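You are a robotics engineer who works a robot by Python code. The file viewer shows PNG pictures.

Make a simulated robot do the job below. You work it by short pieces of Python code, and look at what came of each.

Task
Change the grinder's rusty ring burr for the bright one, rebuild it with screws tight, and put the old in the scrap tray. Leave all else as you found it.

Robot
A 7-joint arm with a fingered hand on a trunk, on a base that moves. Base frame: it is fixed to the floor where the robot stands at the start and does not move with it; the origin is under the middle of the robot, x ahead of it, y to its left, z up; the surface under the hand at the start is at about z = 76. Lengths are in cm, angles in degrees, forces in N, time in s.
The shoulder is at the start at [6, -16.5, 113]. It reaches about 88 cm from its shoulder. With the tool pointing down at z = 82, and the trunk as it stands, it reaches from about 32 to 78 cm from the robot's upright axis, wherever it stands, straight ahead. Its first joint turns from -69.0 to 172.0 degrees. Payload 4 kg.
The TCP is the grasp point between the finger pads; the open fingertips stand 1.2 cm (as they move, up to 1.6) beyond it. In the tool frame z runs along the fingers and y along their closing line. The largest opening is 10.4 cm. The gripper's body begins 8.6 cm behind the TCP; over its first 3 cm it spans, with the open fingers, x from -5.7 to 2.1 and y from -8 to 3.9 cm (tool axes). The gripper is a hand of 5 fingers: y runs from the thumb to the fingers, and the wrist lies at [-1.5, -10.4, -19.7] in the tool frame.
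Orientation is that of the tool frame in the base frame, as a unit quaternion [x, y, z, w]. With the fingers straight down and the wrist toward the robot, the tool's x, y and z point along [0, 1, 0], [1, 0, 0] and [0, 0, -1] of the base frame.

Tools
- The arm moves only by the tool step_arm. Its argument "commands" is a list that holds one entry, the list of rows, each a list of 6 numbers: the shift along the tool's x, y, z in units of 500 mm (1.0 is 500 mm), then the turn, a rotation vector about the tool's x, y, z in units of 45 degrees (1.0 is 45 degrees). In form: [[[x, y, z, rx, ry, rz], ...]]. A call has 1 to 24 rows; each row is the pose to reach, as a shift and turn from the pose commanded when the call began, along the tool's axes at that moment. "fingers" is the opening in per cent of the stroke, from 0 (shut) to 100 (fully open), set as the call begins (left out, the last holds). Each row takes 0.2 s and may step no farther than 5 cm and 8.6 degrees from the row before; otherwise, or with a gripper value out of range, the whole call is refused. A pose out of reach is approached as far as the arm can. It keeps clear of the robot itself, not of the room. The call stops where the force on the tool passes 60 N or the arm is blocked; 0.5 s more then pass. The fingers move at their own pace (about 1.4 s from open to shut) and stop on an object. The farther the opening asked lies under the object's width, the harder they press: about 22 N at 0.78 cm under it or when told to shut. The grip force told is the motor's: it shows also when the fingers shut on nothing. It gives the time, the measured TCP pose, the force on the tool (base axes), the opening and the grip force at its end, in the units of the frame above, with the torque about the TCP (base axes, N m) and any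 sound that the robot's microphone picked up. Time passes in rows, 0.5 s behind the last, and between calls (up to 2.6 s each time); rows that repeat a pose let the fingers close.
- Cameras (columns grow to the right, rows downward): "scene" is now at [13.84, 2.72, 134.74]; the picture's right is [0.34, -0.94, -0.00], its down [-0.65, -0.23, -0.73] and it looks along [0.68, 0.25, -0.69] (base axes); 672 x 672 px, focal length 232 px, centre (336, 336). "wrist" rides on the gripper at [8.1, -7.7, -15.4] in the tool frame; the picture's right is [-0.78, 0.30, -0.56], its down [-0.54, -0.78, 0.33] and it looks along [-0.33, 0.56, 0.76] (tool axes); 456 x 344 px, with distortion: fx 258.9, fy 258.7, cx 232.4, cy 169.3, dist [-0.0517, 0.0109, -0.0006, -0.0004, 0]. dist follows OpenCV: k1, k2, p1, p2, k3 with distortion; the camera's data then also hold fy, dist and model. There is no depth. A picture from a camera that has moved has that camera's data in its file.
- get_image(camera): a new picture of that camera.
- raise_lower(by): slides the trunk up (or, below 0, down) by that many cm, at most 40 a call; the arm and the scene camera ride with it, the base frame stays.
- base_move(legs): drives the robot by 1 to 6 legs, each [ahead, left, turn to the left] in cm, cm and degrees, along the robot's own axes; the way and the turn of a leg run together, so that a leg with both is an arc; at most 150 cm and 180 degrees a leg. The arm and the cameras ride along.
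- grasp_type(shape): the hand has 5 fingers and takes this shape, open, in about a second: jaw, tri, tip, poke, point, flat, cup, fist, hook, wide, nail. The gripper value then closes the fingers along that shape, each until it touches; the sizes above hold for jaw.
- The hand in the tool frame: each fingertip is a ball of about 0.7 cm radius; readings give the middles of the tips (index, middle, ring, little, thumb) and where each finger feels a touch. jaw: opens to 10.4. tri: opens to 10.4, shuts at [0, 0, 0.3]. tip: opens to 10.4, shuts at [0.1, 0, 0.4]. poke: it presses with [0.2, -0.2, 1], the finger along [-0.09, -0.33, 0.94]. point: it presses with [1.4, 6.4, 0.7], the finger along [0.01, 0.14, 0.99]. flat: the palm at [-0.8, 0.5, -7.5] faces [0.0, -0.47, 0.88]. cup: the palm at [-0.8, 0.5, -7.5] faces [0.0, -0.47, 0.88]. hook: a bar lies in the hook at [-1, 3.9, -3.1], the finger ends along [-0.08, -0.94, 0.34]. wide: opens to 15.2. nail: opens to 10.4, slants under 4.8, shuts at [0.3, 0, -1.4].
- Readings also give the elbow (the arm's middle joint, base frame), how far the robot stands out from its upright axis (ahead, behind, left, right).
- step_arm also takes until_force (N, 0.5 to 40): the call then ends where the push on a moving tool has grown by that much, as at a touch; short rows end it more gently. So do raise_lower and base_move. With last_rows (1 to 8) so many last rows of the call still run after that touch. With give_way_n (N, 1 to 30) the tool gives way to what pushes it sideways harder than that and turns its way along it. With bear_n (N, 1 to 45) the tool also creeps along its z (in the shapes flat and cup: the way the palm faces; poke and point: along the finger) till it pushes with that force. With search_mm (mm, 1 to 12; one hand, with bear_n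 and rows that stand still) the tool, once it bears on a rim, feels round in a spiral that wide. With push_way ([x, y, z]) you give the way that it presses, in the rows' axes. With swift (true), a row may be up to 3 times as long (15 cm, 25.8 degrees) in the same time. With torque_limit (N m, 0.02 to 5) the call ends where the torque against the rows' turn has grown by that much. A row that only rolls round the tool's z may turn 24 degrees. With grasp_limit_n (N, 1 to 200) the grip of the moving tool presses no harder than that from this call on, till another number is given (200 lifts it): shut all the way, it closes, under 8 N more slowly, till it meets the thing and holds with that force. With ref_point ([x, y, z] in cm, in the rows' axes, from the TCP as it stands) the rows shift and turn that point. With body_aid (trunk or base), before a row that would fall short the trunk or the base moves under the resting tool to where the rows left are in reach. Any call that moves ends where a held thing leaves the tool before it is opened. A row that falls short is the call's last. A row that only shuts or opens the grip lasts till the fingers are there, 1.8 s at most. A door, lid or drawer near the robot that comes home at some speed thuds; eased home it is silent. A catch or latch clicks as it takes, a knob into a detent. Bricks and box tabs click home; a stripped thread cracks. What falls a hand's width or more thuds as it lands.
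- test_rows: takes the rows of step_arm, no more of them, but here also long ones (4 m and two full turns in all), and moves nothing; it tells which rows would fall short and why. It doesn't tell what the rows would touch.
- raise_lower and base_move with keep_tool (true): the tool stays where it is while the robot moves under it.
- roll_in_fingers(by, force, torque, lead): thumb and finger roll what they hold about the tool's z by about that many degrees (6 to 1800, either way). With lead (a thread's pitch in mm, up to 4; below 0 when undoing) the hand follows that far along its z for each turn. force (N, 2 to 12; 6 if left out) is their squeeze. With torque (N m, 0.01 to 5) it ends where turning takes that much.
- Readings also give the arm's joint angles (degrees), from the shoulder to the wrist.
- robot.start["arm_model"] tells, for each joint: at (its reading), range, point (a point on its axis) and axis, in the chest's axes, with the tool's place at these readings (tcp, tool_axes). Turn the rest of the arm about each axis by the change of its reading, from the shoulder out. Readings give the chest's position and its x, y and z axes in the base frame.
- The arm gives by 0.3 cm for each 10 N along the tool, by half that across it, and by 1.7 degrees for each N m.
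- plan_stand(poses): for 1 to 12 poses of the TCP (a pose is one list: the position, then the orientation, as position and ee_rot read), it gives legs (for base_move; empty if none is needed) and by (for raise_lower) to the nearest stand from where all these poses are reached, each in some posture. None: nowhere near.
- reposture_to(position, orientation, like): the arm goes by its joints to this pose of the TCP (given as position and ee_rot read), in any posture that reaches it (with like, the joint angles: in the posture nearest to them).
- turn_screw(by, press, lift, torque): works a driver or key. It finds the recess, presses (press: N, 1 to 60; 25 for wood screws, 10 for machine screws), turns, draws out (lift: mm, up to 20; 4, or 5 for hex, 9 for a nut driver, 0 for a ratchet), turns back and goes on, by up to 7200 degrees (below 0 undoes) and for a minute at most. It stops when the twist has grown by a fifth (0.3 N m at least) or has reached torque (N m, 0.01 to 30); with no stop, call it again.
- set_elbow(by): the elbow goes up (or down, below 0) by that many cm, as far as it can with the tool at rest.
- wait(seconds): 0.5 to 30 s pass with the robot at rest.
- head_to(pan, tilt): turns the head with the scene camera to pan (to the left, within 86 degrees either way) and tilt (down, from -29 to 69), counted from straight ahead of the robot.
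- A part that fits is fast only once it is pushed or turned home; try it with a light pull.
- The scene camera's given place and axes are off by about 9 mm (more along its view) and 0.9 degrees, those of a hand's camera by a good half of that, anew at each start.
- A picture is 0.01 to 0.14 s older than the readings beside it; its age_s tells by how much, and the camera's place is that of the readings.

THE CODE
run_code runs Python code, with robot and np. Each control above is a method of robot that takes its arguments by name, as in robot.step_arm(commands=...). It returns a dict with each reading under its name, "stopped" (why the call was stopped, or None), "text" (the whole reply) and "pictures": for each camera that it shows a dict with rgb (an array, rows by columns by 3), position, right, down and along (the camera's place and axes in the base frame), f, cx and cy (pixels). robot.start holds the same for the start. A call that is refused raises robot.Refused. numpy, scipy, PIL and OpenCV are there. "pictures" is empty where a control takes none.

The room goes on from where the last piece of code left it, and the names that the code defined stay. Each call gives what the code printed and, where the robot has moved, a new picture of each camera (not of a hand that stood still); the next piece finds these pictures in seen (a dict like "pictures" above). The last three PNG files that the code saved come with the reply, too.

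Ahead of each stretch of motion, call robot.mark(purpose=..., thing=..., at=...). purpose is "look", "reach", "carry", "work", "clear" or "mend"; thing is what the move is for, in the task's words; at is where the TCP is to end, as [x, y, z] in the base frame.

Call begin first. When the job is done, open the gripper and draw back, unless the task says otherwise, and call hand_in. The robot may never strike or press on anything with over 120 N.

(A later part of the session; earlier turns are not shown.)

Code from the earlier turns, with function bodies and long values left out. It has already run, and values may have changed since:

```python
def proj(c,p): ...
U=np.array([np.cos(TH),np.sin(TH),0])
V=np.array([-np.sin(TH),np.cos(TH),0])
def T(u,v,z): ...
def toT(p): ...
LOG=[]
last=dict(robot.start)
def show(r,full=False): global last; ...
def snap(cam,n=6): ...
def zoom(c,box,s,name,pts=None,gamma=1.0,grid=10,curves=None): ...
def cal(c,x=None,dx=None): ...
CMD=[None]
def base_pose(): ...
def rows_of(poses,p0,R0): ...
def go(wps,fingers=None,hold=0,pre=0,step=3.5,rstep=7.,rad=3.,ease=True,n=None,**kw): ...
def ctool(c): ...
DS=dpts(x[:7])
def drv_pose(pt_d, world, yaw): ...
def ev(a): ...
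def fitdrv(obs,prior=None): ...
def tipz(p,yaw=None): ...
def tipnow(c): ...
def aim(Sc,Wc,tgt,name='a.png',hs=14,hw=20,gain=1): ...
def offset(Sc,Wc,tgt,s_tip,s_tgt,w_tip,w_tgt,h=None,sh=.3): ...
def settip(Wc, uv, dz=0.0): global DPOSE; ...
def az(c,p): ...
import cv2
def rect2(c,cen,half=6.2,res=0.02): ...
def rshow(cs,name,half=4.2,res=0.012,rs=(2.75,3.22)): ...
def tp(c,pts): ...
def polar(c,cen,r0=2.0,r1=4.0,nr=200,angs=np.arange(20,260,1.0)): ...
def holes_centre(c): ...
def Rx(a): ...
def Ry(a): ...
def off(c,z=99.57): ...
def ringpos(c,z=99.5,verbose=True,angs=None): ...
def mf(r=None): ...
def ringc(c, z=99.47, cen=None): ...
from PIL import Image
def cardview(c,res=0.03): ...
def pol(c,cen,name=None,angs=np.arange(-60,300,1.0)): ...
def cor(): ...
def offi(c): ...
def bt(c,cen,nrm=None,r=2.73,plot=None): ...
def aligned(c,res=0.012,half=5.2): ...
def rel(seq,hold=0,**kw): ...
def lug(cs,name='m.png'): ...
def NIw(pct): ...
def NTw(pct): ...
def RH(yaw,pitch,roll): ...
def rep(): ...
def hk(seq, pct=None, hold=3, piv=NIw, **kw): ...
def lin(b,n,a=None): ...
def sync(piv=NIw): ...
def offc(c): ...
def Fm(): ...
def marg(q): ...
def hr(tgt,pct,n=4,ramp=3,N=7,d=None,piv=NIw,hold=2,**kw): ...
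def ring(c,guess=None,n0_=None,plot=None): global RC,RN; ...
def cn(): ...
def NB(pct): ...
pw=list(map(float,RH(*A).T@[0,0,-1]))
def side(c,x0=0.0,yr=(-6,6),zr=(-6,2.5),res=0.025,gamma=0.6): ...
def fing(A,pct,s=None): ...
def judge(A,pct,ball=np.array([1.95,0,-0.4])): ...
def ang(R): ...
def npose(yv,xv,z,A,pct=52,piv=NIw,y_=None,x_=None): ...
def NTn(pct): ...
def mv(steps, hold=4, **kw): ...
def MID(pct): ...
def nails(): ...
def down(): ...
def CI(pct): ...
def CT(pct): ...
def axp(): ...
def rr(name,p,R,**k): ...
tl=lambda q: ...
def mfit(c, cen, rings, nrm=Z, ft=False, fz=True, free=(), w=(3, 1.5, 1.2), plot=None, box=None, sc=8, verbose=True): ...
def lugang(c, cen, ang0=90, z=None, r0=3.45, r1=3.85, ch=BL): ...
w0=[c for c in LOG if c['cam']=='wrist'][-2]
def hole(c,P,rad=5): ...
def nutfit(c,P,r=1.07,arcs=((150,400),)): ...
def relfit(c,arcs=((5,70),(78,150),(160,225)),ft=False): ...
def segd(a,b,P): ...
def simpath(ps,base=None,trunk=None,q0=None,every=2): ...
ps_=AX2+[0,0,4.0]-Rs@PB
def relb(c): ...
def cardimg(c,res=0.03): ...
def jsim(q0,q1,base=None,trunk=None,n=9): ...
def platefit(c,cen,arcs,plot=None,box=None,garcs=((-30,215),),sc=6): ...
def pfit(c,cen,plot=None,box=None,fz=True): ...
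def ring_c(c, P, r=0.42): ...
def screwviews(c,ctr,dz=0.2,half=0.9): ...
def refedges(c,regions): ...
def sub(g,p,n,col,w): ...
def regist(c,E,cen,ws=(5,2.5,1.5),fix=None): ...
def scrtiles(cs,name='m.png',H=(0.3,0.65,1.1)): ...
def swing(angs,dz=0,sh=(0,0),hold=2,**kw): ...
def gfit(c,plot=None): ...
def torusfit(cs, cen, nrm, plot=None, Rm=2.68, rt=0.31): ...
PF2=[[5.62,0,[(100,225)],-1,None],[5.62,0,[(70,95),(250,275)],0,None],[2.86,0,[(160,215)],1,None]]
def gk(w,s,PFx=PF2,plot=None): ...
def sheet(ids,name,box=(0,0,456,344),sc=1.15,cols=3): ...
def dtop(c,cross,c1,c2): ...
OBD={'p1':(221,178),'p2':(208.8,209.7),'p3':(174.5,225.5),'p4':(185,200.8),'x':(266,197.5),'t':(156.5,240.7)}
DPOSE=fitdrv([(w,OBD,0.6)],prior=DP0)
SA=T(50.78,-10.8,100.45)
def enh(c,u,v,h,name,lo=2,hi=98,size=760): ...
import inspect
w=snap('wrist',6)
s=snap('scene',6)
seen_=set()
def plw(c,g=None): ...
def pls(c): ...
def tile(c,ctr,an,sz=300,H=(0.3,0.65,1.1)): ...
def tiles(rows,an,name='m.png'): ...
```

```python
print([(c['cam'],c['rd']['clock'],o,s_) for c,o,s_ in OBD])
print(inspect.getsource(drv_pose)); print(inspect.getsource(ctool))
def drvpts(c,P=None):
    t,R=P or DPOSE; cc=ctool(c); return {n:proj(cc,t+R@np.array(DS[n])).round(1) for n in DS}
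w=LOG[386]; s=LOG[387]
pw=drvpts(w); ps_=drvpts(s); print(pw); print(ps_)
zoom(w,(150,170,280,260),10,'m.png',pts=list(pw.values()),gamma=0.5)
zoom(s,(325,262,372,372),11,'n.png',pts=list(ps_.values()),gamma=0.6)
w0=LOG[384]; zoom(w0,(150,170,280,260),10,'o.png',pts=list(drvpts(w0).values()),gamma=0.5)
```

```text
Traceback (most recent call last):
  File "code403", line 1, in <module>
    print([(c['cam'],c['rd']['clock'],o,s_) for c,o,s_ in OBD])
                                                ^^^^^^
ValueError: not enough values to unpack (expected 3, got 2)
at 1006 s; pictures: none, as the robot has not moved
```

```python
print(OBD if not isinstance(OBD,list) else [o for o in OBD if isinstance(o,dict) and 'rgb' not in o] or [[x for x in o if not(isinstance(x,dict) and 'rgb' in x)] for o in OBD])
def drvpts(c,P=None):
    t,R=P or DPOSE; cc=ctool(c); return {n:proj(cc,t+R@np.array(DS[n])).round(1) for n in DS}
w=LOG[386]; s=LOG[387]
pw=drvpts(w); ps_=drvpts(s); print(pw); print(ps_)
zoom(w,(150,170,280,260),10,'m.png',pts=list(pw.values()),gamma=0.5)
zoom(s,(325,262,372,372),11,'n.png',pts=list(ps_.values()),gamma=0.6)
w0=LOG[384]; zoom(w0,(150,170,280,260),10,'o.png',pts=list(drvpts(w0).values()),gamma=0.5)
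```

```text
{'p1': (221, 178), 'p2': (208.8, 209.7), 'p3': (174.5, 225.5), 'p4': (185, 200.8), 'x': (266, 197.5), 't': (156.5, 240.7)}
{'p1': array([220.5, 179.3]), 'p2': array([208.1, 209.9]), 'p3': array([175. , 225.7]), 'p4': array([186.6, 200.6]), 'x': array([265.1, 197. ]), 'g': array([181.9, 246.9]), 't': array([158.3, 240.6])}
{'p1': array([332.7, 291. ]), 'p2': array([342.7, 298.2]), 'p3': array([342.1, 328. ]), 'p4': array([333.2, 320.5]), 'x': array([348.3, 272.7]), 'g': array([353.2, 334.9]), 't': array([344.9, 363.7])}
at 1006 s; pictures: m.png, n.png, o.png
```

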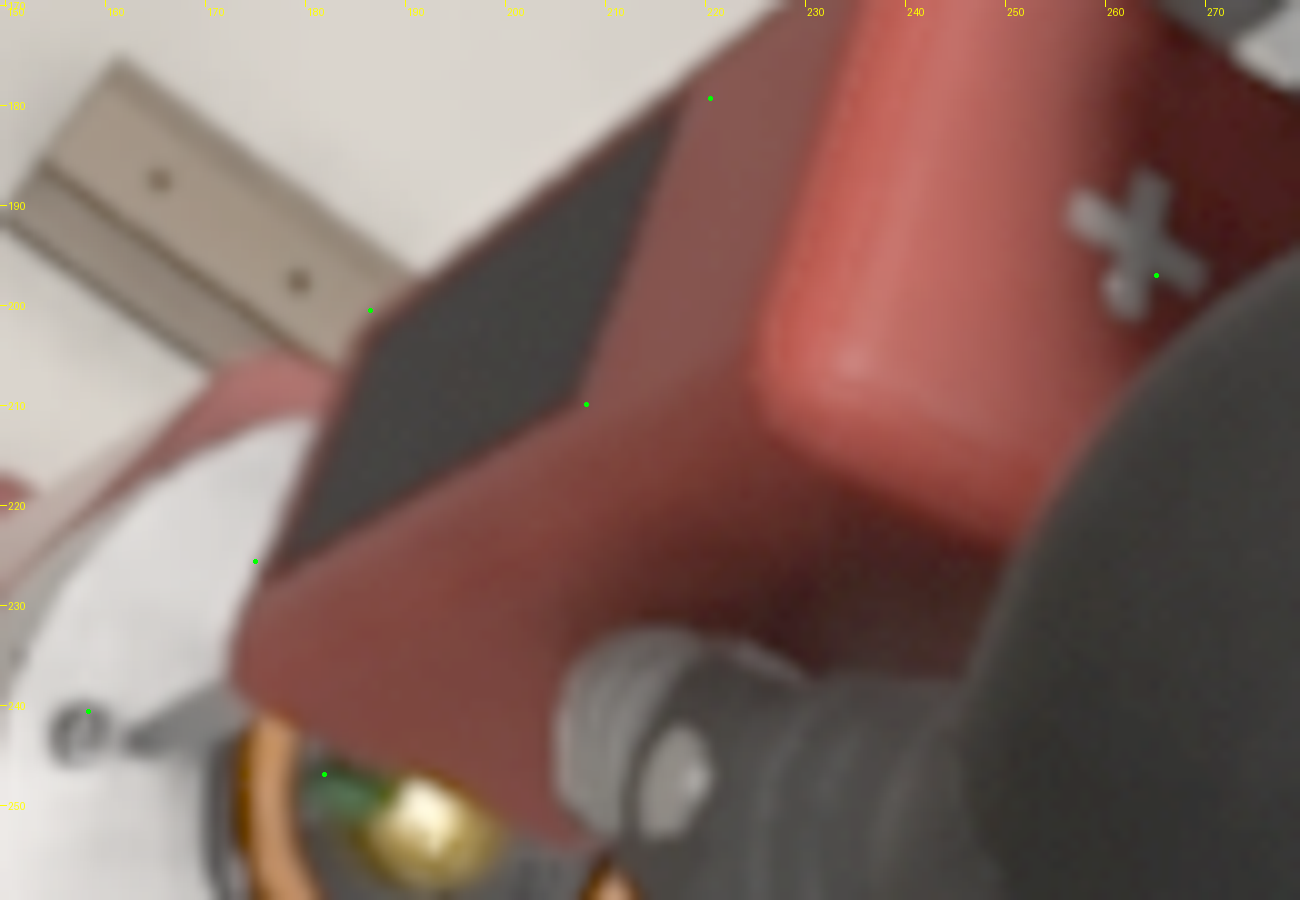

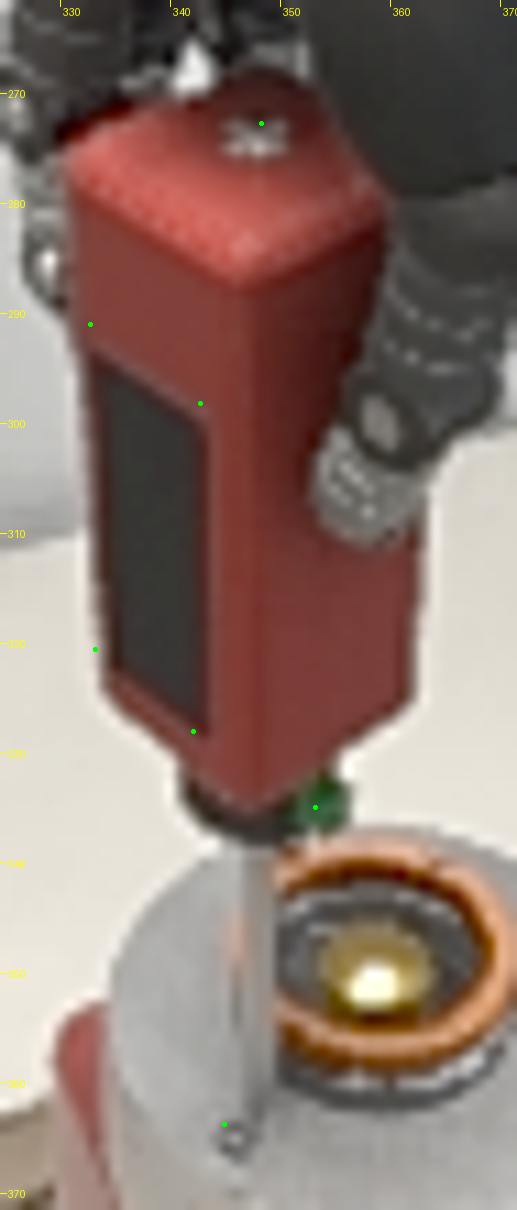

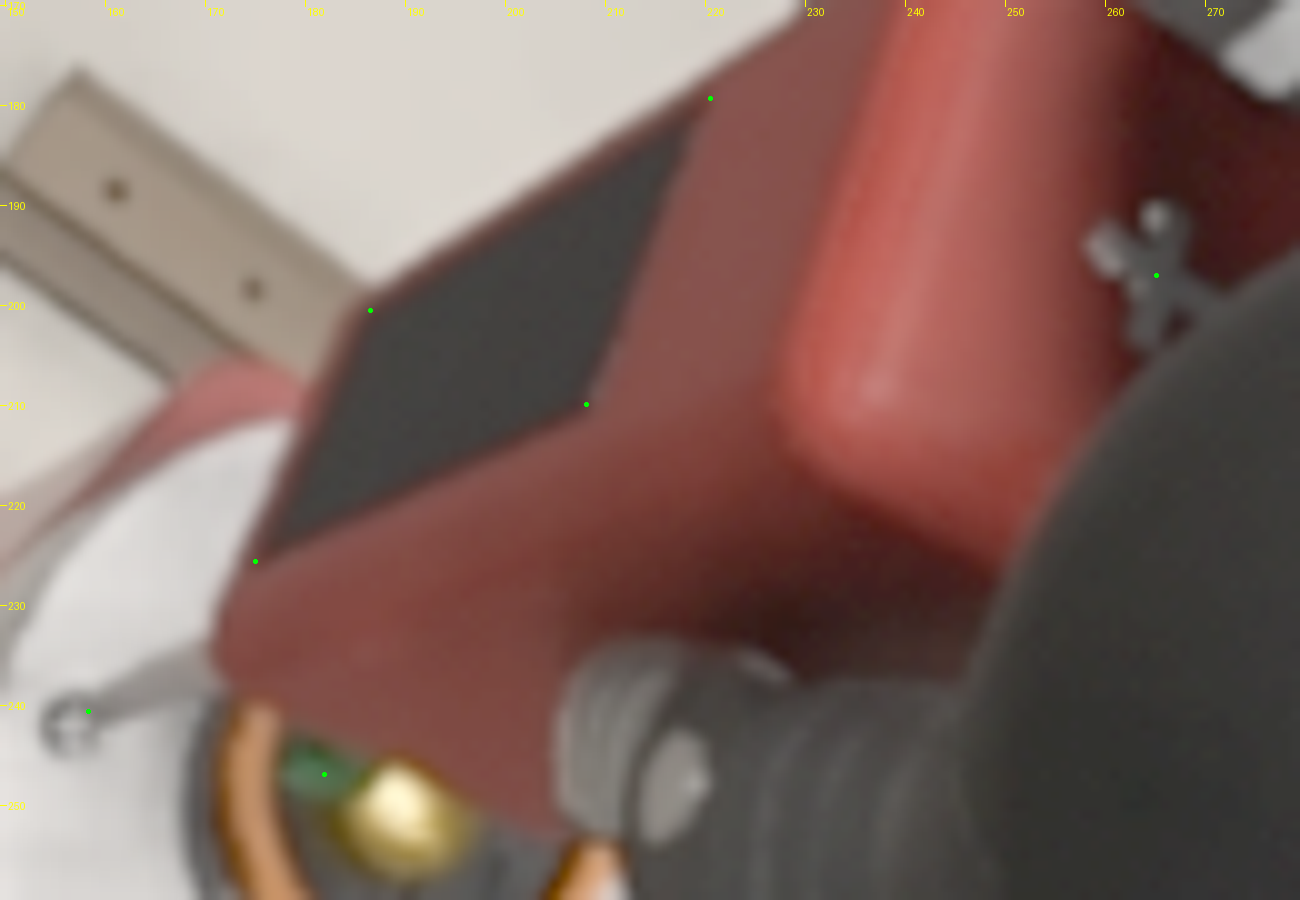

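```python
OW={'p1':(217.9,178.9),'p2':(207.3,209.5),'p3':(176.5,227.5),'p4':(186.5,202.3),'x':(263.4,194),'t':(161.5,243.7)}
DP_old=DPOSE
DPOSE=fitdrv([(w,OW,0.6)],prior=DPOSE)
settip(w,(161.5,243.7))
print(drvpts(w))
t,R=DPOSE; print('driver axis in table',toT(w['R']@R[:,2]), 'before', toT(LOG[384]['R']@DP_old[1][:,2]))
print('tip',toT(tipnow(w)))
x=offset(s,w,SA-[0,0,.3],(347.7,363.2),(346.0,364.9),(161.5,243.7),(157.4,242.8),h=0.0,sh=1)
for i in (41,43,57,59,63,71,73,79,81):
    print(i,LOG[i]['rd']['touch'],LOG[i]['rd']['gripper_width'])
```

```text
driver top [ 0.23  0.39 -4.19] rot [ 0.43 -4.11 -2.07] tip [-1.35  0.25 17.83] rms 0.38
tip in hand [-1.35  0.25 17.83]
{'p1': array([218.3, 178.8]), 'p2': array([207.4, 209.9]), 'p3': array([176.2, 227.6]), 'p4': array([186.6, 202. ]), 'x': array([263.2, 193.9]), 'g': array([184.5, 248.5]), 't': array([161.5, 243.7])}
driver axis in table [-0.02 -0.03 -1.  ] before [ 0.01 -0.01 -1.  ]
tip [ 51.05 -11.27 100.1 ]
tip - target [ 0.25 -0.47  0.08] res [-0.3  0.   0.1  0.2  0.1]
41 [[0.65, 2.15, 0.43], [-1.12, 1.99, 0.41], [-2.25, 1.71, -0.04], None, [0.05, -2.11, 0.29]] 3.18
43 [[0.55, 2.01, 0.38], [-1.09, 2.37, 0.47], [-2.2, 1.5, -0.12], None, [-0.29, -2.11, 0.17]] 3.33
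57 [[0.6, 1.97, 0.41], [-1.07, 2.32, 0.52], [-2.24, 1.36, -0.08], None, [-0.26, -2.11, 0.2]] 3.2
59 [[0.66, 2.14, 0.39], [-1.14, 2.19, 0.51], [-2.14, 1.43, -0.05], None, [-0.01, -2.02, 0.3]] 3.2
63 [[0.58, 2.16, 0.42], [-1.15, 2.17, 0.5], [-2.14, 1.53, -0.07], None, [-0.01, -1.95, 0.35]] 3.23
71 [[0.59, 2.07, 0.44], [-1.14, 2.27, 0.47], [-2.14, 1.48, 0.0], None, [0.04, -1.97, 0.25]] 3.22
73 [[0.54, 2.3, 0.41], [-1.02, 1.98, 0.5], [-2.17, 1.5, 0.03], None, [0.49, -1.98, 0.19]] 3.32
79 [[0.55, 2.32, 0.36], [-1.03, 2.03, 0.36], [-2.24, 1.44, 0.02], None, [0.46, -2.06, 0.14]] 3.3
81 [[0.63, 2.23, 0.36], [-1.08, 2.03, 0.36], [-2.25, 1.6, 0.03], None, [0.32, -2.15, 0.28]] 3.28
at 1006 s; pictures: none, as the robot has not moved
```

```python
SA=T(50.78,-10.8,100.15)
p0,R0=base_pose()
tip_now=tipnow(w)
tgt=tip_now-(x[0]*U+x[1]*V)+np.array([0,0,0.5-x[2]])
p1,R1=tipz(tgt,17)
print(toT(p1),ang(R1),toT(R1[:,2]))
robot.mark(purpose='mend',thing='plate screw A',at=[float(a) for a in p1])
go([(p0+[0,0,0.5],R0),(p1,R1)],n=4,rad=0.3)
w=snap('wrist',6); s=snap('scene',6)
aim(s,w,SA)
```

```text
[ 50.43 -10.82 118.4 ] [14.91 -0.35 -4.1 ] [-0.01  0.07 -1.  ]
t 1006.9 T [ 50.25 -10.61 118.37] yaw 14.9 z [-0.01  0.07 -1.  ] F [ 0.44  0.23 -3.8 ] M [-0.   -0.03 -0.01] w 3.44 ff 21.8 stop None
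    touch: [[0.6, 2.31, 0.37], [-1.07, 2.43, 0.52], -, -, [-0.03, -1.87, 0.27]]
    joints allow a turn about the tool's z of: [140.0, -200.0]
tip [ 50.73 -10.6  100.49] target [ 50.78 -10.8  100.15]
[[345.2, 363.8], [345.9, 364.3]]
[[161.5, 243.7], [161.3, 243.6]]
at 1007 s; pictures: scene, wrist, a.png
```

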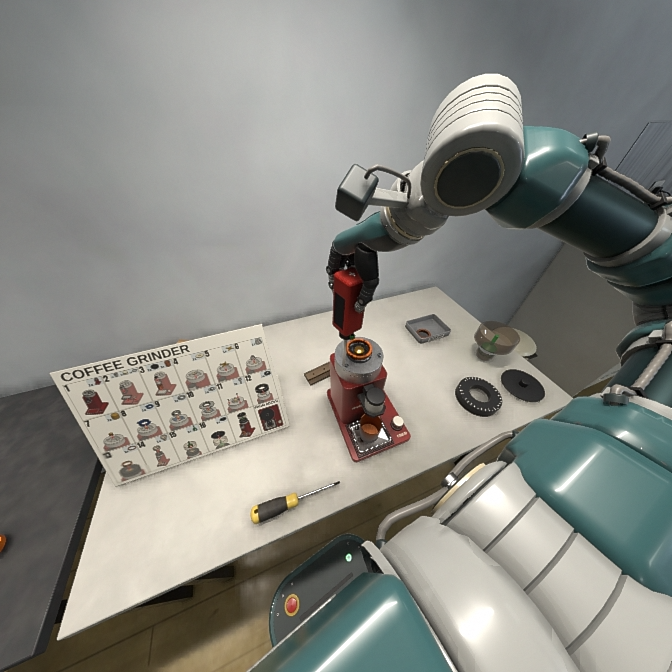

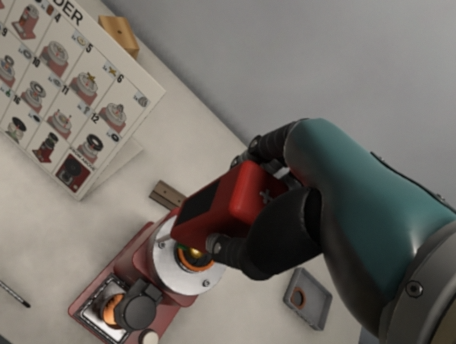

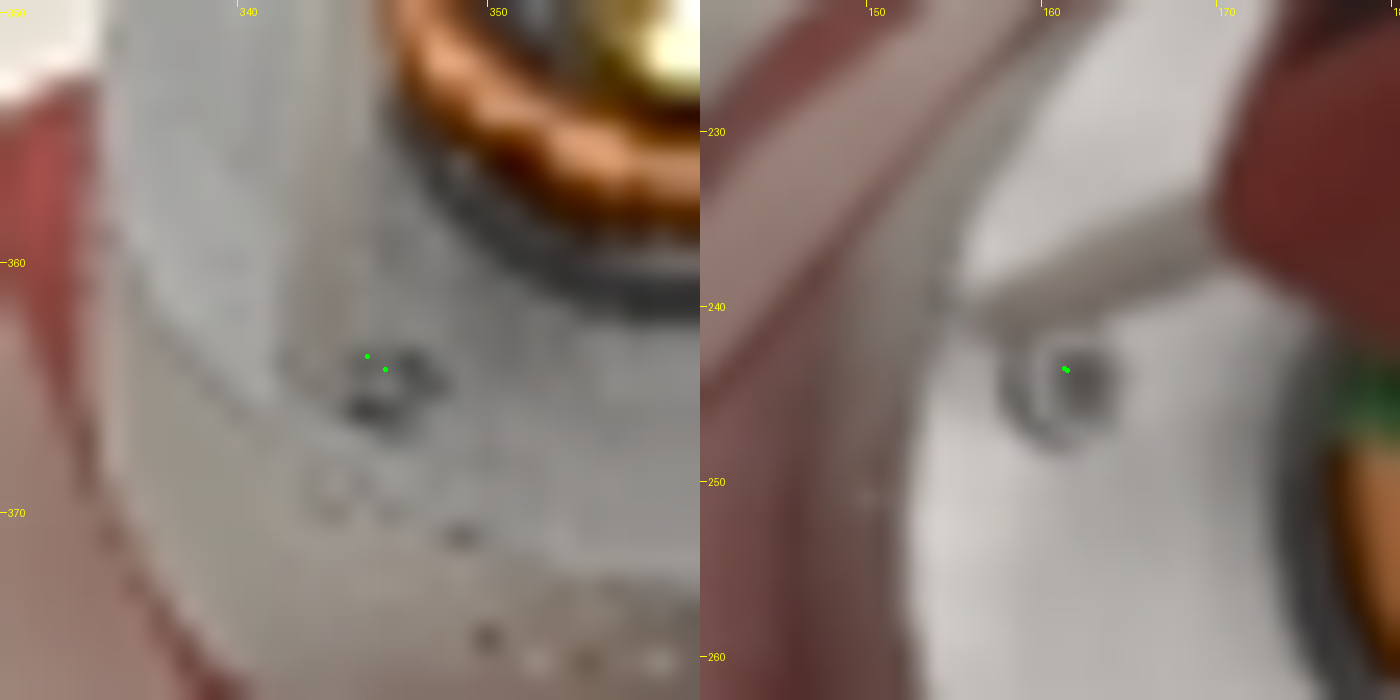

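```python
zoom(w,(145,170,280,260),10,'m.png',pts=list(drvpts(w).values()),gamma=0.5)
zoom(s,(330,330,362,375),24,'n.png',gamma=1.0,grid=5)
print(w['rd']['fingertips'],LOG[386]['rd']['fingertips'],LOG[384]['rd']['fingertips'],LOG[377]['rd']['fingertips'])
```

```text
[[0.63, 2.66, 0.38], [-1.11, 2.93, 0.48], [-2.77, 2.22, 0.09], [-4.31, 2.35, -1.18], [0.04, -2.32, 0.28]] [[0.63, 2.66, 0.38], [-1.03, 2.78, 0.36], [-2.77, 2.22, 0.09], [-4.31, 2.35, -1.18], [0.04, -2.32, 0.28]] [[0.63, 2.66, 0.38], [-0.92, 2.78, 0.45], [-2.77, 2.22, 0.09], [-4.31, 2.35, -1.18], [0.03, -2.35, 0.3]] [[0.63, 2.66, 0.38], [-1.12, 2.74, 0.41], [-2.77, 2.22, 0.09], [-4.31, 2.35, -1.18], [-0.02, -2.43, 0.24]]
at 1007 s; pictures: m.png, n.png
```

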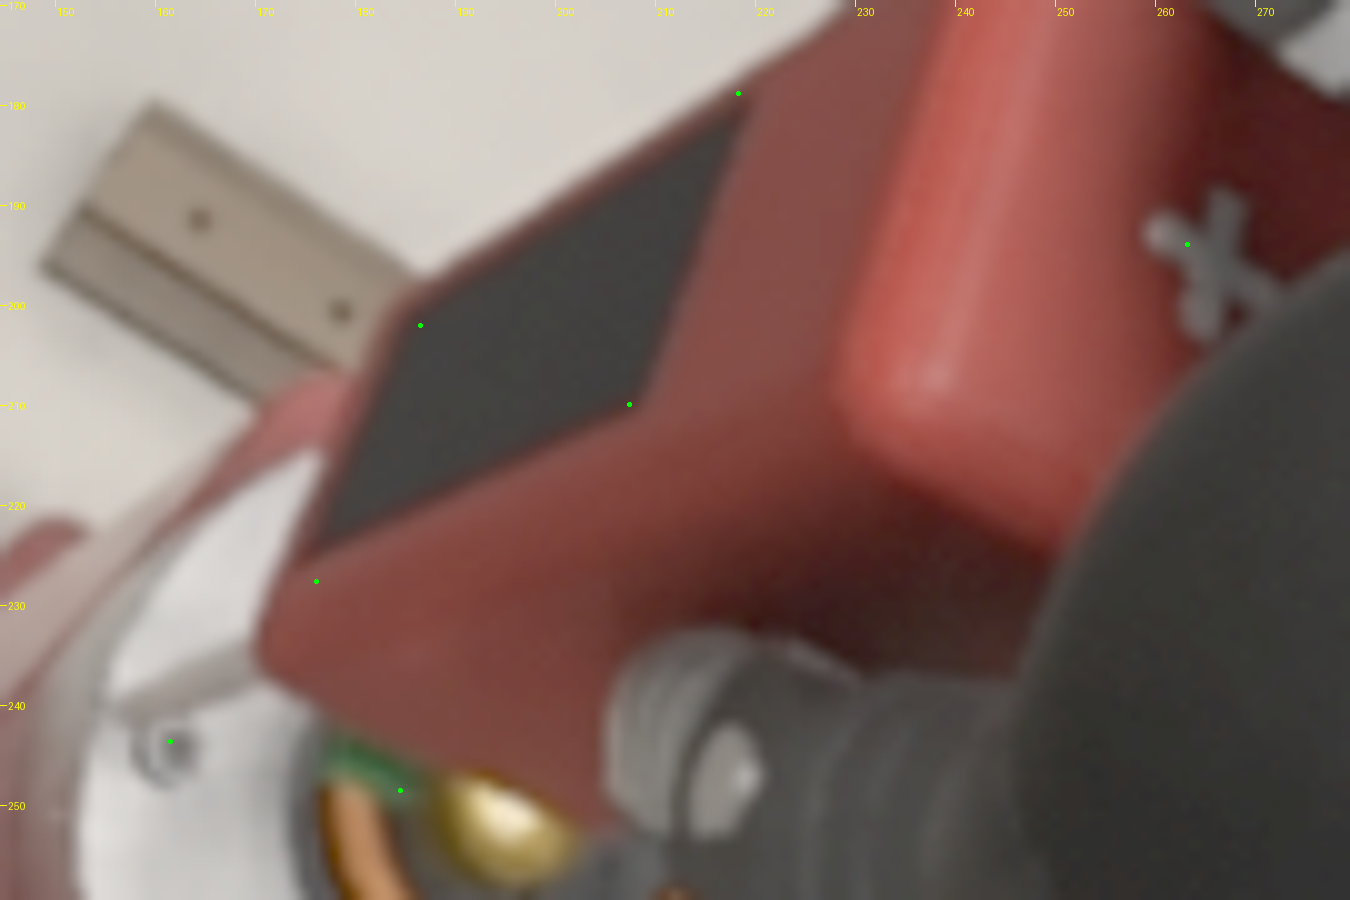

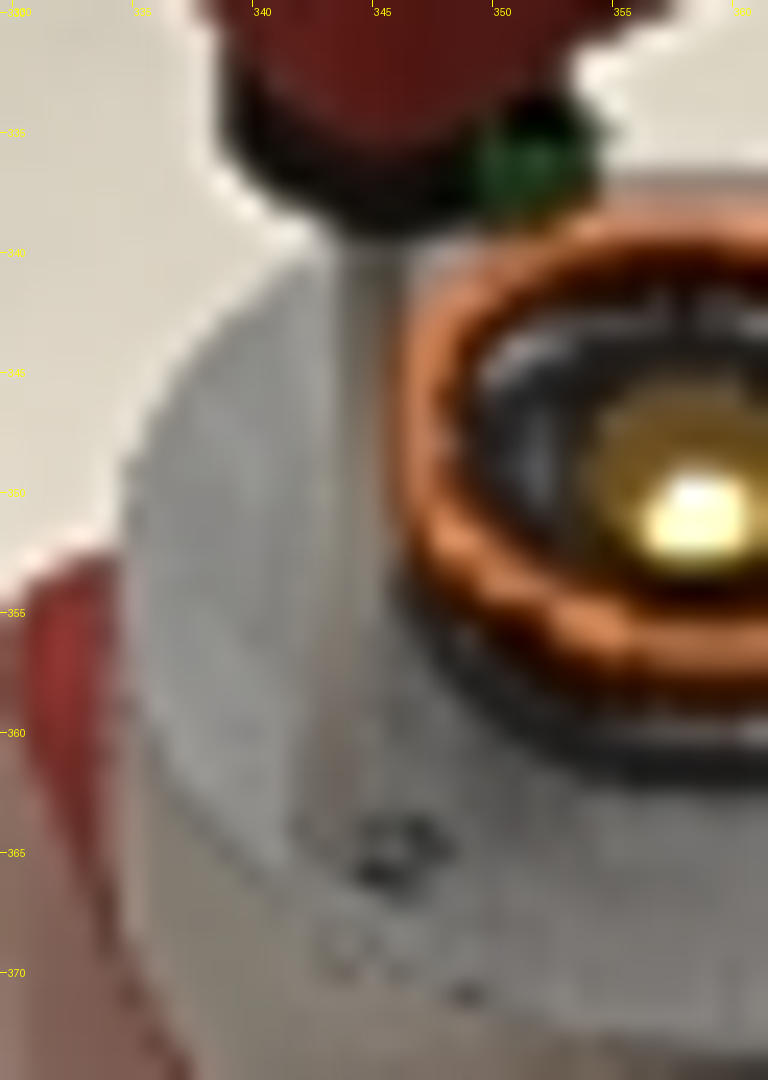

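```python
cs=[]
for k in range(4):
    c=snap('wrist',3); cs.append(c)
    if k<3: r=show(robot.wait(seconds=0.5)); print(r['fingertips'])
sheet(cs,'m.png',(145,222,185,256),12,2)
```

```text
t 1007.4 T [ 50.35 -10.8  118.37] yaw 14.9 z [-0.01  0.07 -1.  ] F [ 0.06 -0.58 -3.6 ] M [-0.04 -0.01  0.  ] w 3.44 ff 21.5 stop None
    mean force: [-0.06, 0.0, -3.22]
    touch: [[0.6, 2.33, 0.45], [-1.02, 2.43, 0.52], -, -, [-0.03, -1.91, 0.34]]
[[0.63, 2.66, 0.38], [-1.11, 2.93, 0.48], [-2.77, 2.22, 0.09], [-4.31, 2.35, -1.18], [0.04, -2.32, 0.28]]
t 1007.9 T [ 50.35 -10.8  118.37] yaw 14.9 z [-0.01  0.07 -1.  ] F [-0.35 -0.28 -3.  ] M [-0.04 -0.03 -0.01] w 3.44 ff 22.1 stop None
    mean force: [-0.07, 0.0, -3.12]
    touch: [[0.63, 2.31, 0.42], [-1.07, 2.41, 0.49], -, -, [0.05, -1.95, 0.31]]
[[0.63, 2.66, 0.38], [-1.11, 2.93, 0.48], [-2.77, 2.22, 0.09], [-4.31, 2.35, -1.18], [0.04, -2.32, 0.28]]
t 1008.4 T [ 50.34 -10.8  118.37] yaw 14.9 z [-0.01  0.07 -1.  ] F [-0.26 -0.32 -2.9 ] M [ 0.02  0.04 -0.03] w 3.44 ff 21.7 stop None
    mean force: [0.16, 0.12, -3.23]
    touch: [[0.57, 2.36, 0.45], [-1.14, 2.44, 0.44], -, -, [-0.02, -1.88, 0.35]]
[[0.63, 2.66, 0.38], [-1.11, 2.93, 0.48], [-2.77, 2.22, 0.09], [-4.31, 2.35, -1.18], [0.04, -2.32, 0.28]]
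at 1008 s; pictures: scene, wrist, m.png
```

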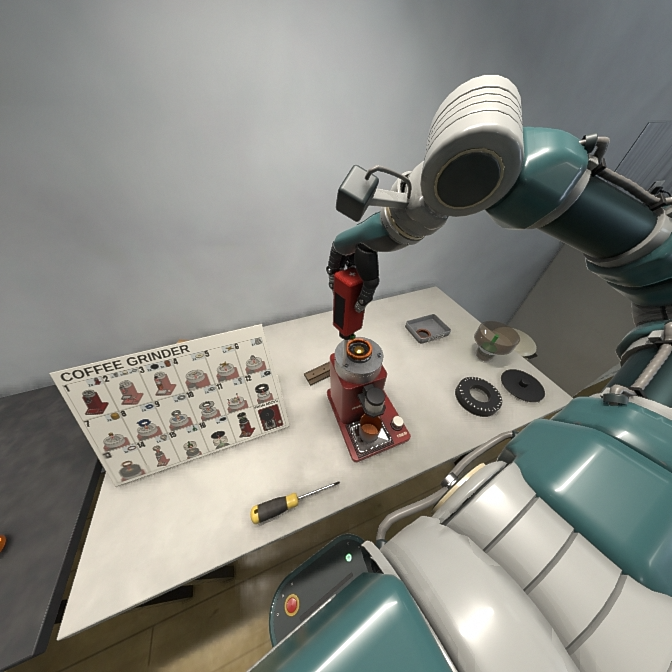

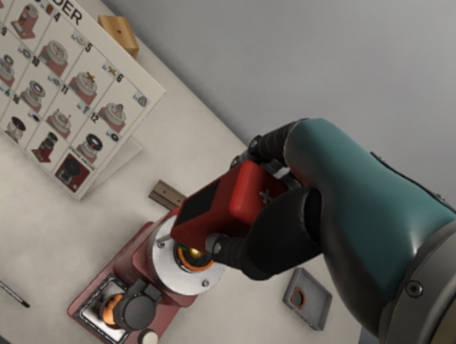

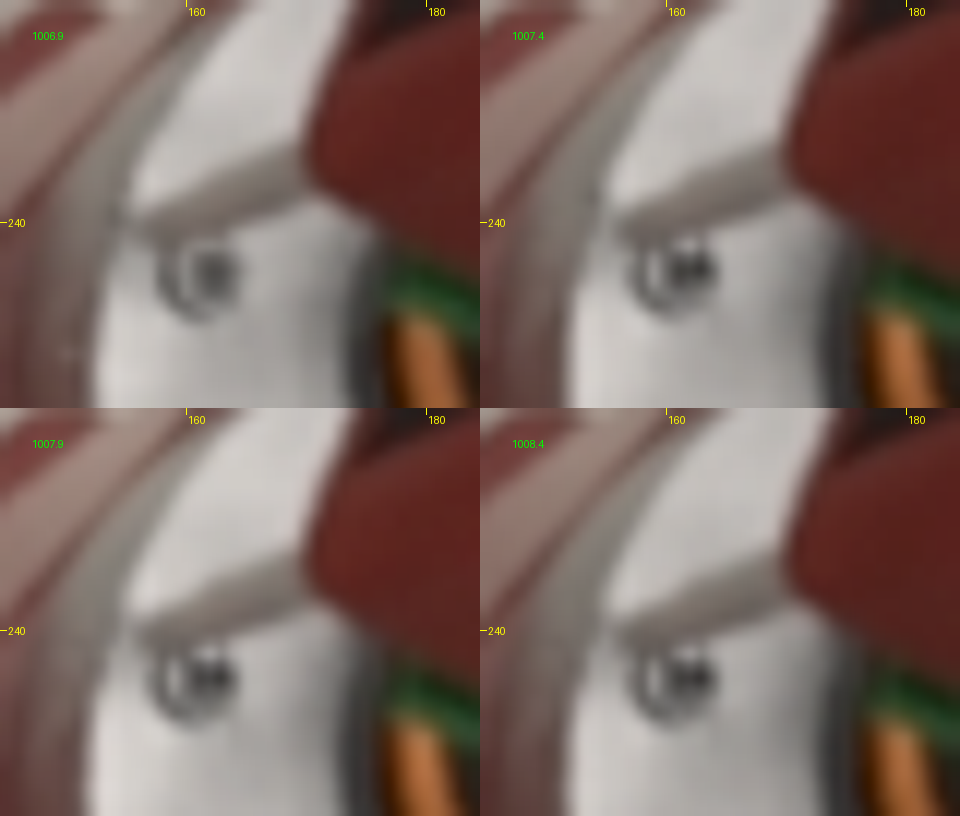

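```python
w=snap('wrist',6); s=snap('scene',6)
OW={'p1':(220.3,178.3),'p2':(208.9,209.2),'p3':(174.6,225.7),'p4':(185,200.3),'x':(266,196.3),'t':(154.9,240.6)}
DPOSE=fitdrv([(w,OW,0.6)],prior=DP_old)
settip(w,(154.9,240.6))
t,R=DPOSE; print('driver axis in table',toT(w['R']@R[:,2]))
print('tip',toT(tipnow(w)))
x=offset(s,w,SA,(342.7,364.8),(346.0,364.9),(154.9,240.6),(160.8,244.0),h=0.35,sh=.1)
x=offset(s,w,SA,None,None,(154.9,240.6),(160.8,244.0),h=0.35,sh=.1)
aim(s,w,SA)
```

```text
driver top [-0.02  0.38 -4.19] rot [ 0.36 -1.   -0.79] tip [-0.41  0.25 17.89] rms 0.44
tip in hand [-0.39  0.24 17.89]
driver axis in table [-0.01  0.05 -1.  ]
tip [ 50.54  -9.88 100.5 ]
tip - target [-0.25  0.92  0.44] res [-0.2  2.2  1.  -0.4  0.9]
tip - target [-0.27  0.94  0.35] res [ 0.  0. -0.]
tip [ 50.54  -9.88 100.5 ] target [ 50.78 -10.8  100.15]
[[342.5, 365.4], [345.9, 364.3]]
[[154.9, 240.6], [160.9, 243.3]]
at 1008 s; pictures: a.png
```

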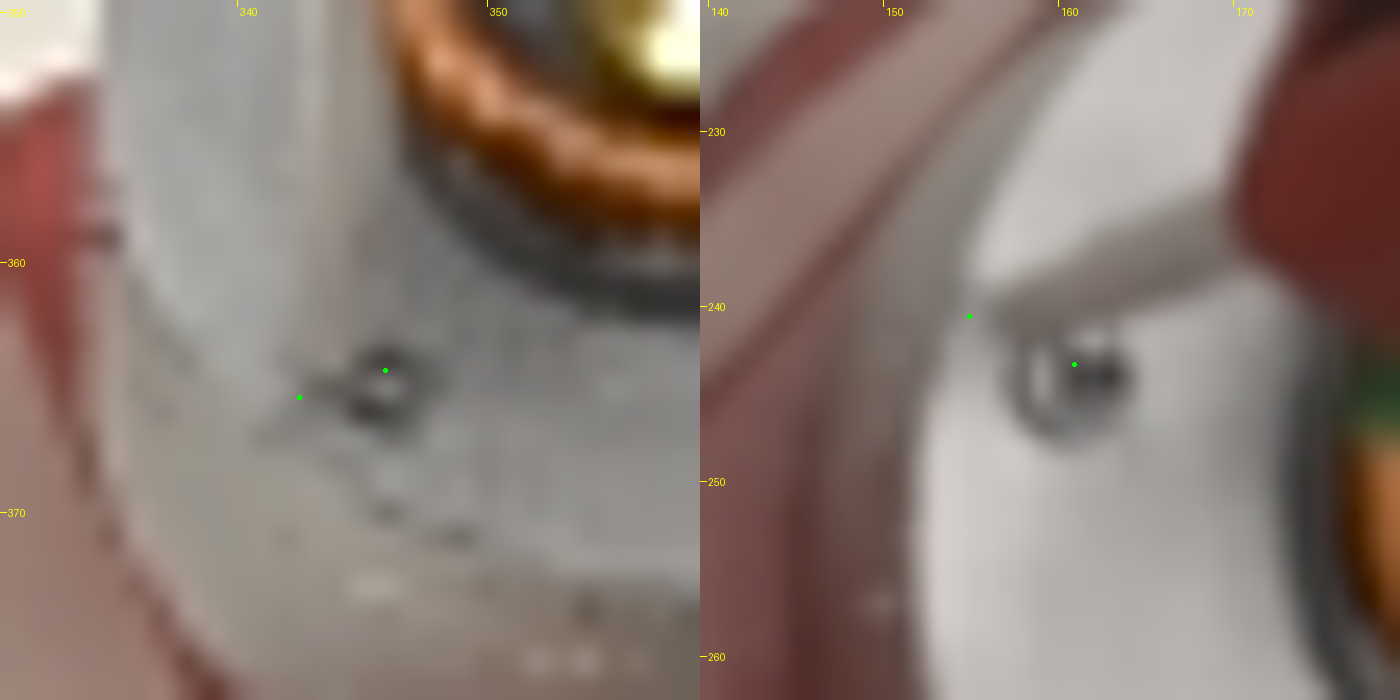

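```python
tgt=tipnow(w)-(-0.22*U+0.88*V)+np.array([0,0,0.08])
p1,R1=tipz(tgt,17)
print(toT(p1),ang(R1),toT(R1[:,2]))
robot.mark(purpose='reach',thing='plate screw A',at=[float(a) for a in p1])
go([(p1,R1)],n=5,hold=2)
w=snap('wrist',6); s=snap('scene',6)
aim(s,w,SA); print(last['fingertips'])
```

```text
[ 50.39 -10.77 118.47] [16.2  -0.37 -0.93] [ 0.    0.02 -1.  ]
t 1009.8 T [ 50.19 -10.68 118.39] yaw 16.4 z [ 0.01  0.02 -1.  ] F [ 0.09  0.18 -3.2 ] M [ 0.02  0.02 -0.02] w 3.44 ff 21.7 stop None
    mean force: [-0.21, 0.0, -3.59]
    touch: [[0.64, 2.31, 0.41], [-1.11, 2.39, 0.48], -, -, [-0.03, -1.87, 0.29]]
    joints allow a turn about the tool's z of: [140.0, -200.0]
tip [ 50.66 -10.69 100.5 ] target [ 50.78 -10.8  100.15]
[[345.7, 363.9], [345.9, 364.3]]
[[154.9, 240.6], [154.8, 240.4]]
[[0.63, 2.66, 0.38], [-1.11, 2.93, 0.48], [-2.77, 2.22, 0.09], [-4.31, 2.35, -1.18], [0.04, -2.32, 0.28]]
at 1010 s; pictures: scene, wrist, a.png
```

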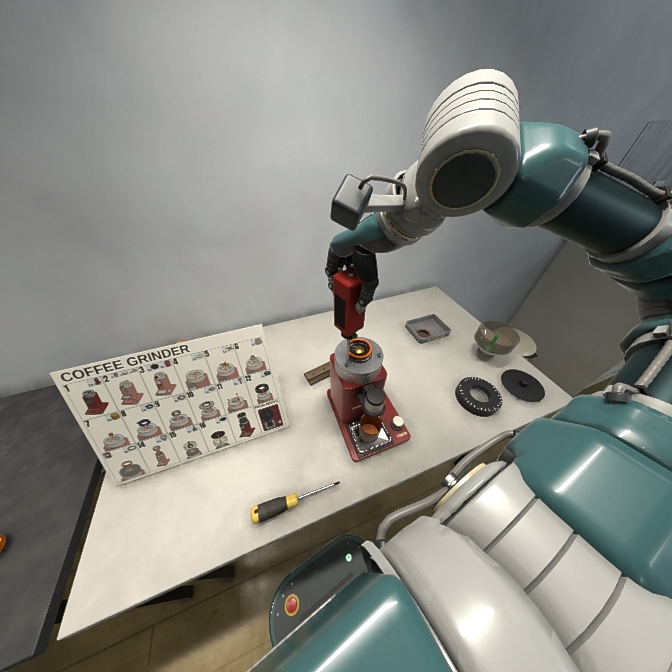

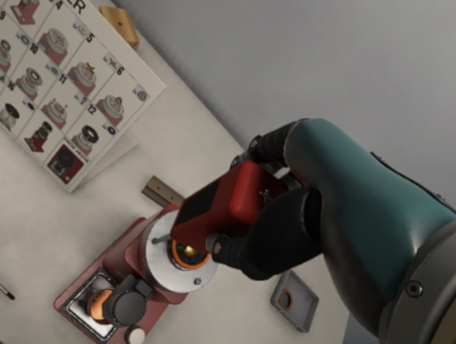

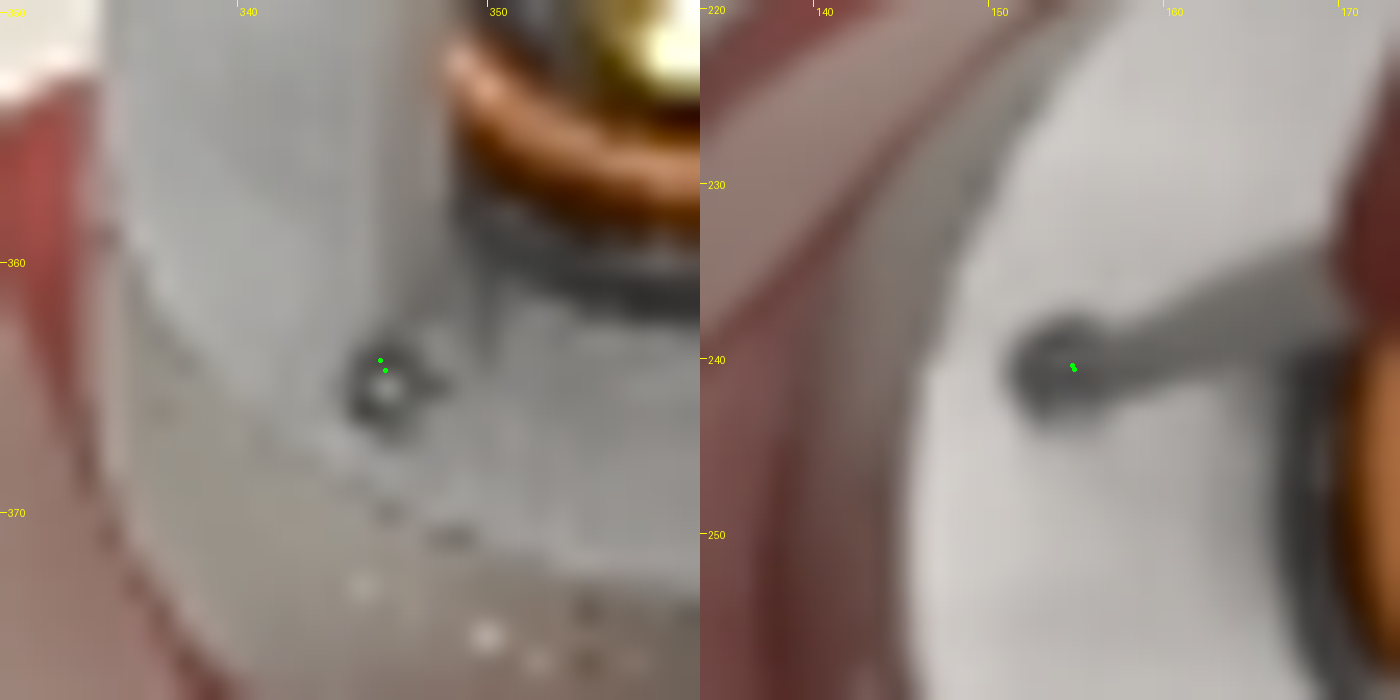

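```python
p0,R0=base_pose()
p1=p0+0.12*U+0.10*V
robot.mark(purpose='reach',thing='plate screw A',at=[float(a) for a in p1-[0,0,0.5]])
ps=[(p1,R0),(p1,R0)]+[(p1-[0,0,0.15*k],R0) for k in range(1,9)]
r=show(robot.step_arm(commands=[rows_of(ps,p0,R0)],until_force=3)); CMD[0]=None
w=snap('wrist',6); s=snap('scene',6)
aim(s,w,SA); print(last['fingertips'])
```

```text
t 1011.8 T [ 50.34 -10.45 118.05] yaw 16.4 z [ 0.01  0.01 -1.  ] F [-0.22 -0.23 -1.7 ] M [-0.04  0.1  -0.03] w 3.44 ff 22.6 stop stopped in row 7: the force on the tool changed by as much as was asked; the commanded pose now lies on the row's line, as far along as the tool got
    touch: [[0.63, 2.32, 0.43], [-1.1, 2.45, 0.5], -, -, [-0.01, -1.73, 0.26]]
    joints allow a turn about the tool's z of: [140.0, -200.0]
    stopped in row 7: the force on the tool changed by as much as was asked; the commanded pose now lies on the row's line, as far along as the tool got
tip [ 50.78 -10.48 100.16] target [ 50.78 -10.8  100.15]
[[344.5, 364.6], [345.9, 364.3]]
[[154.9, 240.6], [156.2, 242.0]]
[[0.63, 2.66, 0.38], [-1.11, 2.93, 0.48], [-2.77, 2.22, 0.09], [-4.31, 2.35, -1.18], [0.04, -2.32, 0.28]]
at 1012 s; pictures: scene, wrist, a.png
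```

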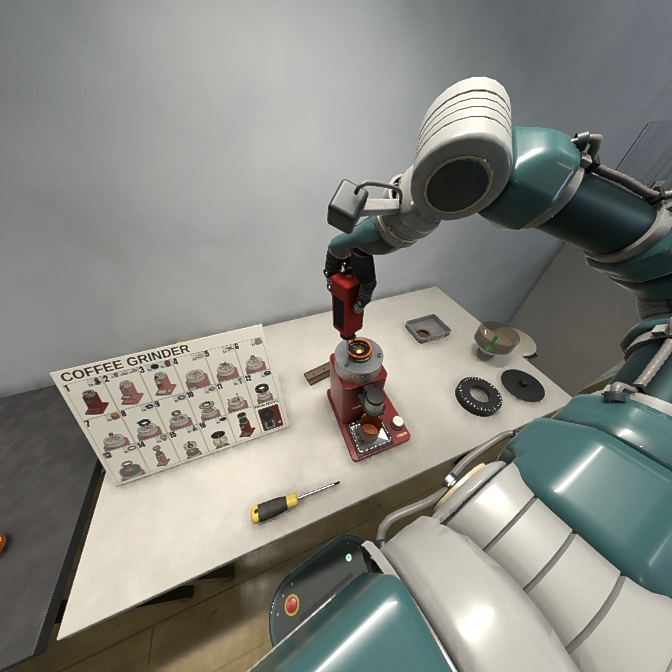

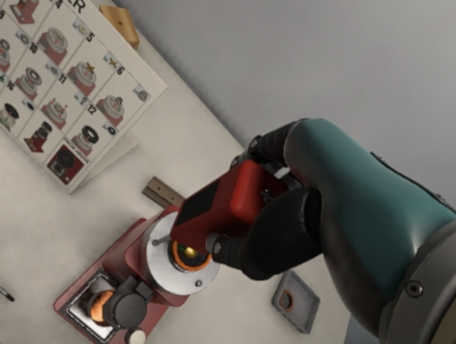

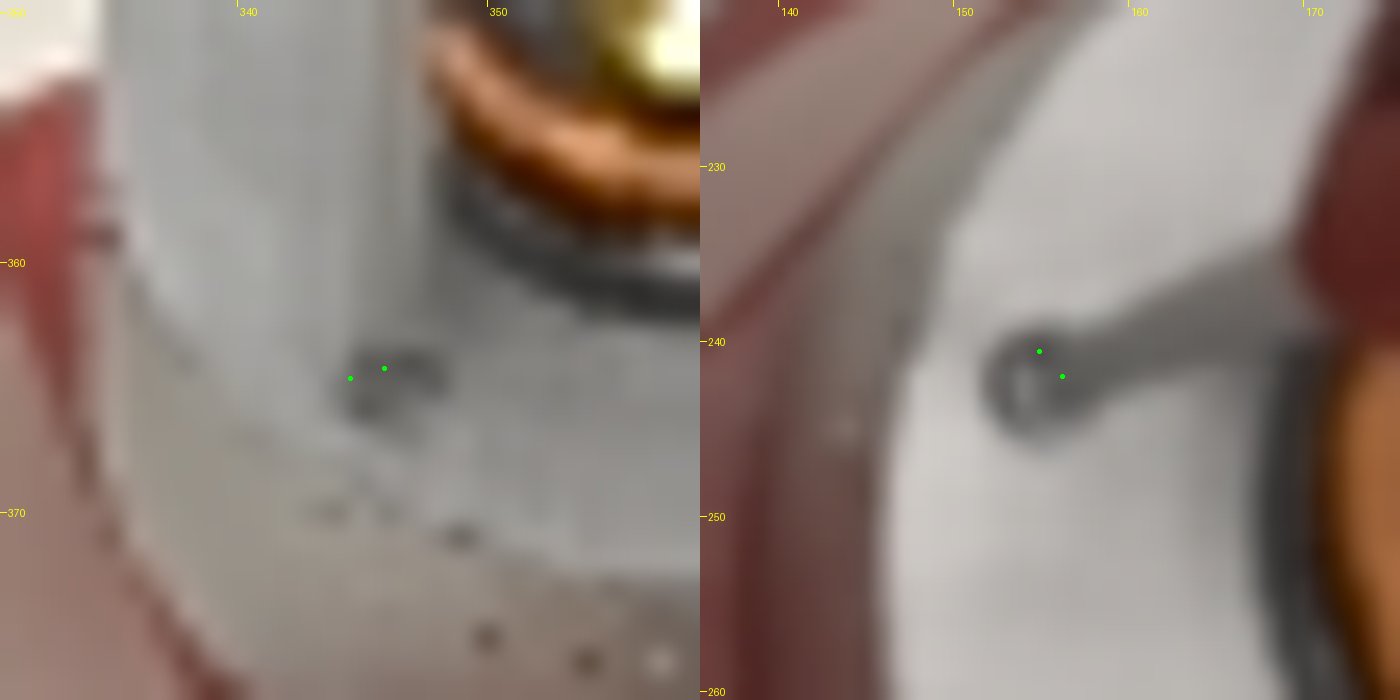

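```python
robot.mark(purpose='work',thing='plate screw A (tighten)',at=[float(a) for a in np.array(last['position'])-[0,0,0.3]])
r=show(robot.step_arm(commands=[[[0,0,0,0,0,0]]*12],bear_n=13)); CMD[0]=None
w=snap('wrist',6); s=snap('scene',6)
aim(s,w,SA); print(last['fingertips'])
```

```text
t 1014.7 T [ 50.43 -10.48 117.62] yaw 16.7 z [ 0.01  0.02 -1.  ] F [-0.37  0.39  8.7 ] M [0.02 0.01 0.25] w 3.64 ff 22.2 stop None
    mean force: [-0.59, 0.28, 8.05]
    touch: [[0.65, 2.31, 0.34], [-1.06, 2.43, 0.44], -, -, [0.21, -1.81, 0.17]]
    joints allow a turn about the tool's z of: [130.0, -200.0]
tip [ 50.98 -10.41  99.73] target [ 50.78 -10.8  100.15]
[[344.0, 365.0], [346.0, 364.0]]
[[154.9, 240.6], [157.5, 242.4]]
[[0.66, 2.84, 0.4], [-1.06, 2.83, 0.43], [-2.77, 2.22, 0.09], [-4.31, 2.35, -1.18], [0.23, -2.29, 0.2]]
at 1022 s; pictures: scene, wrist, a.png
```

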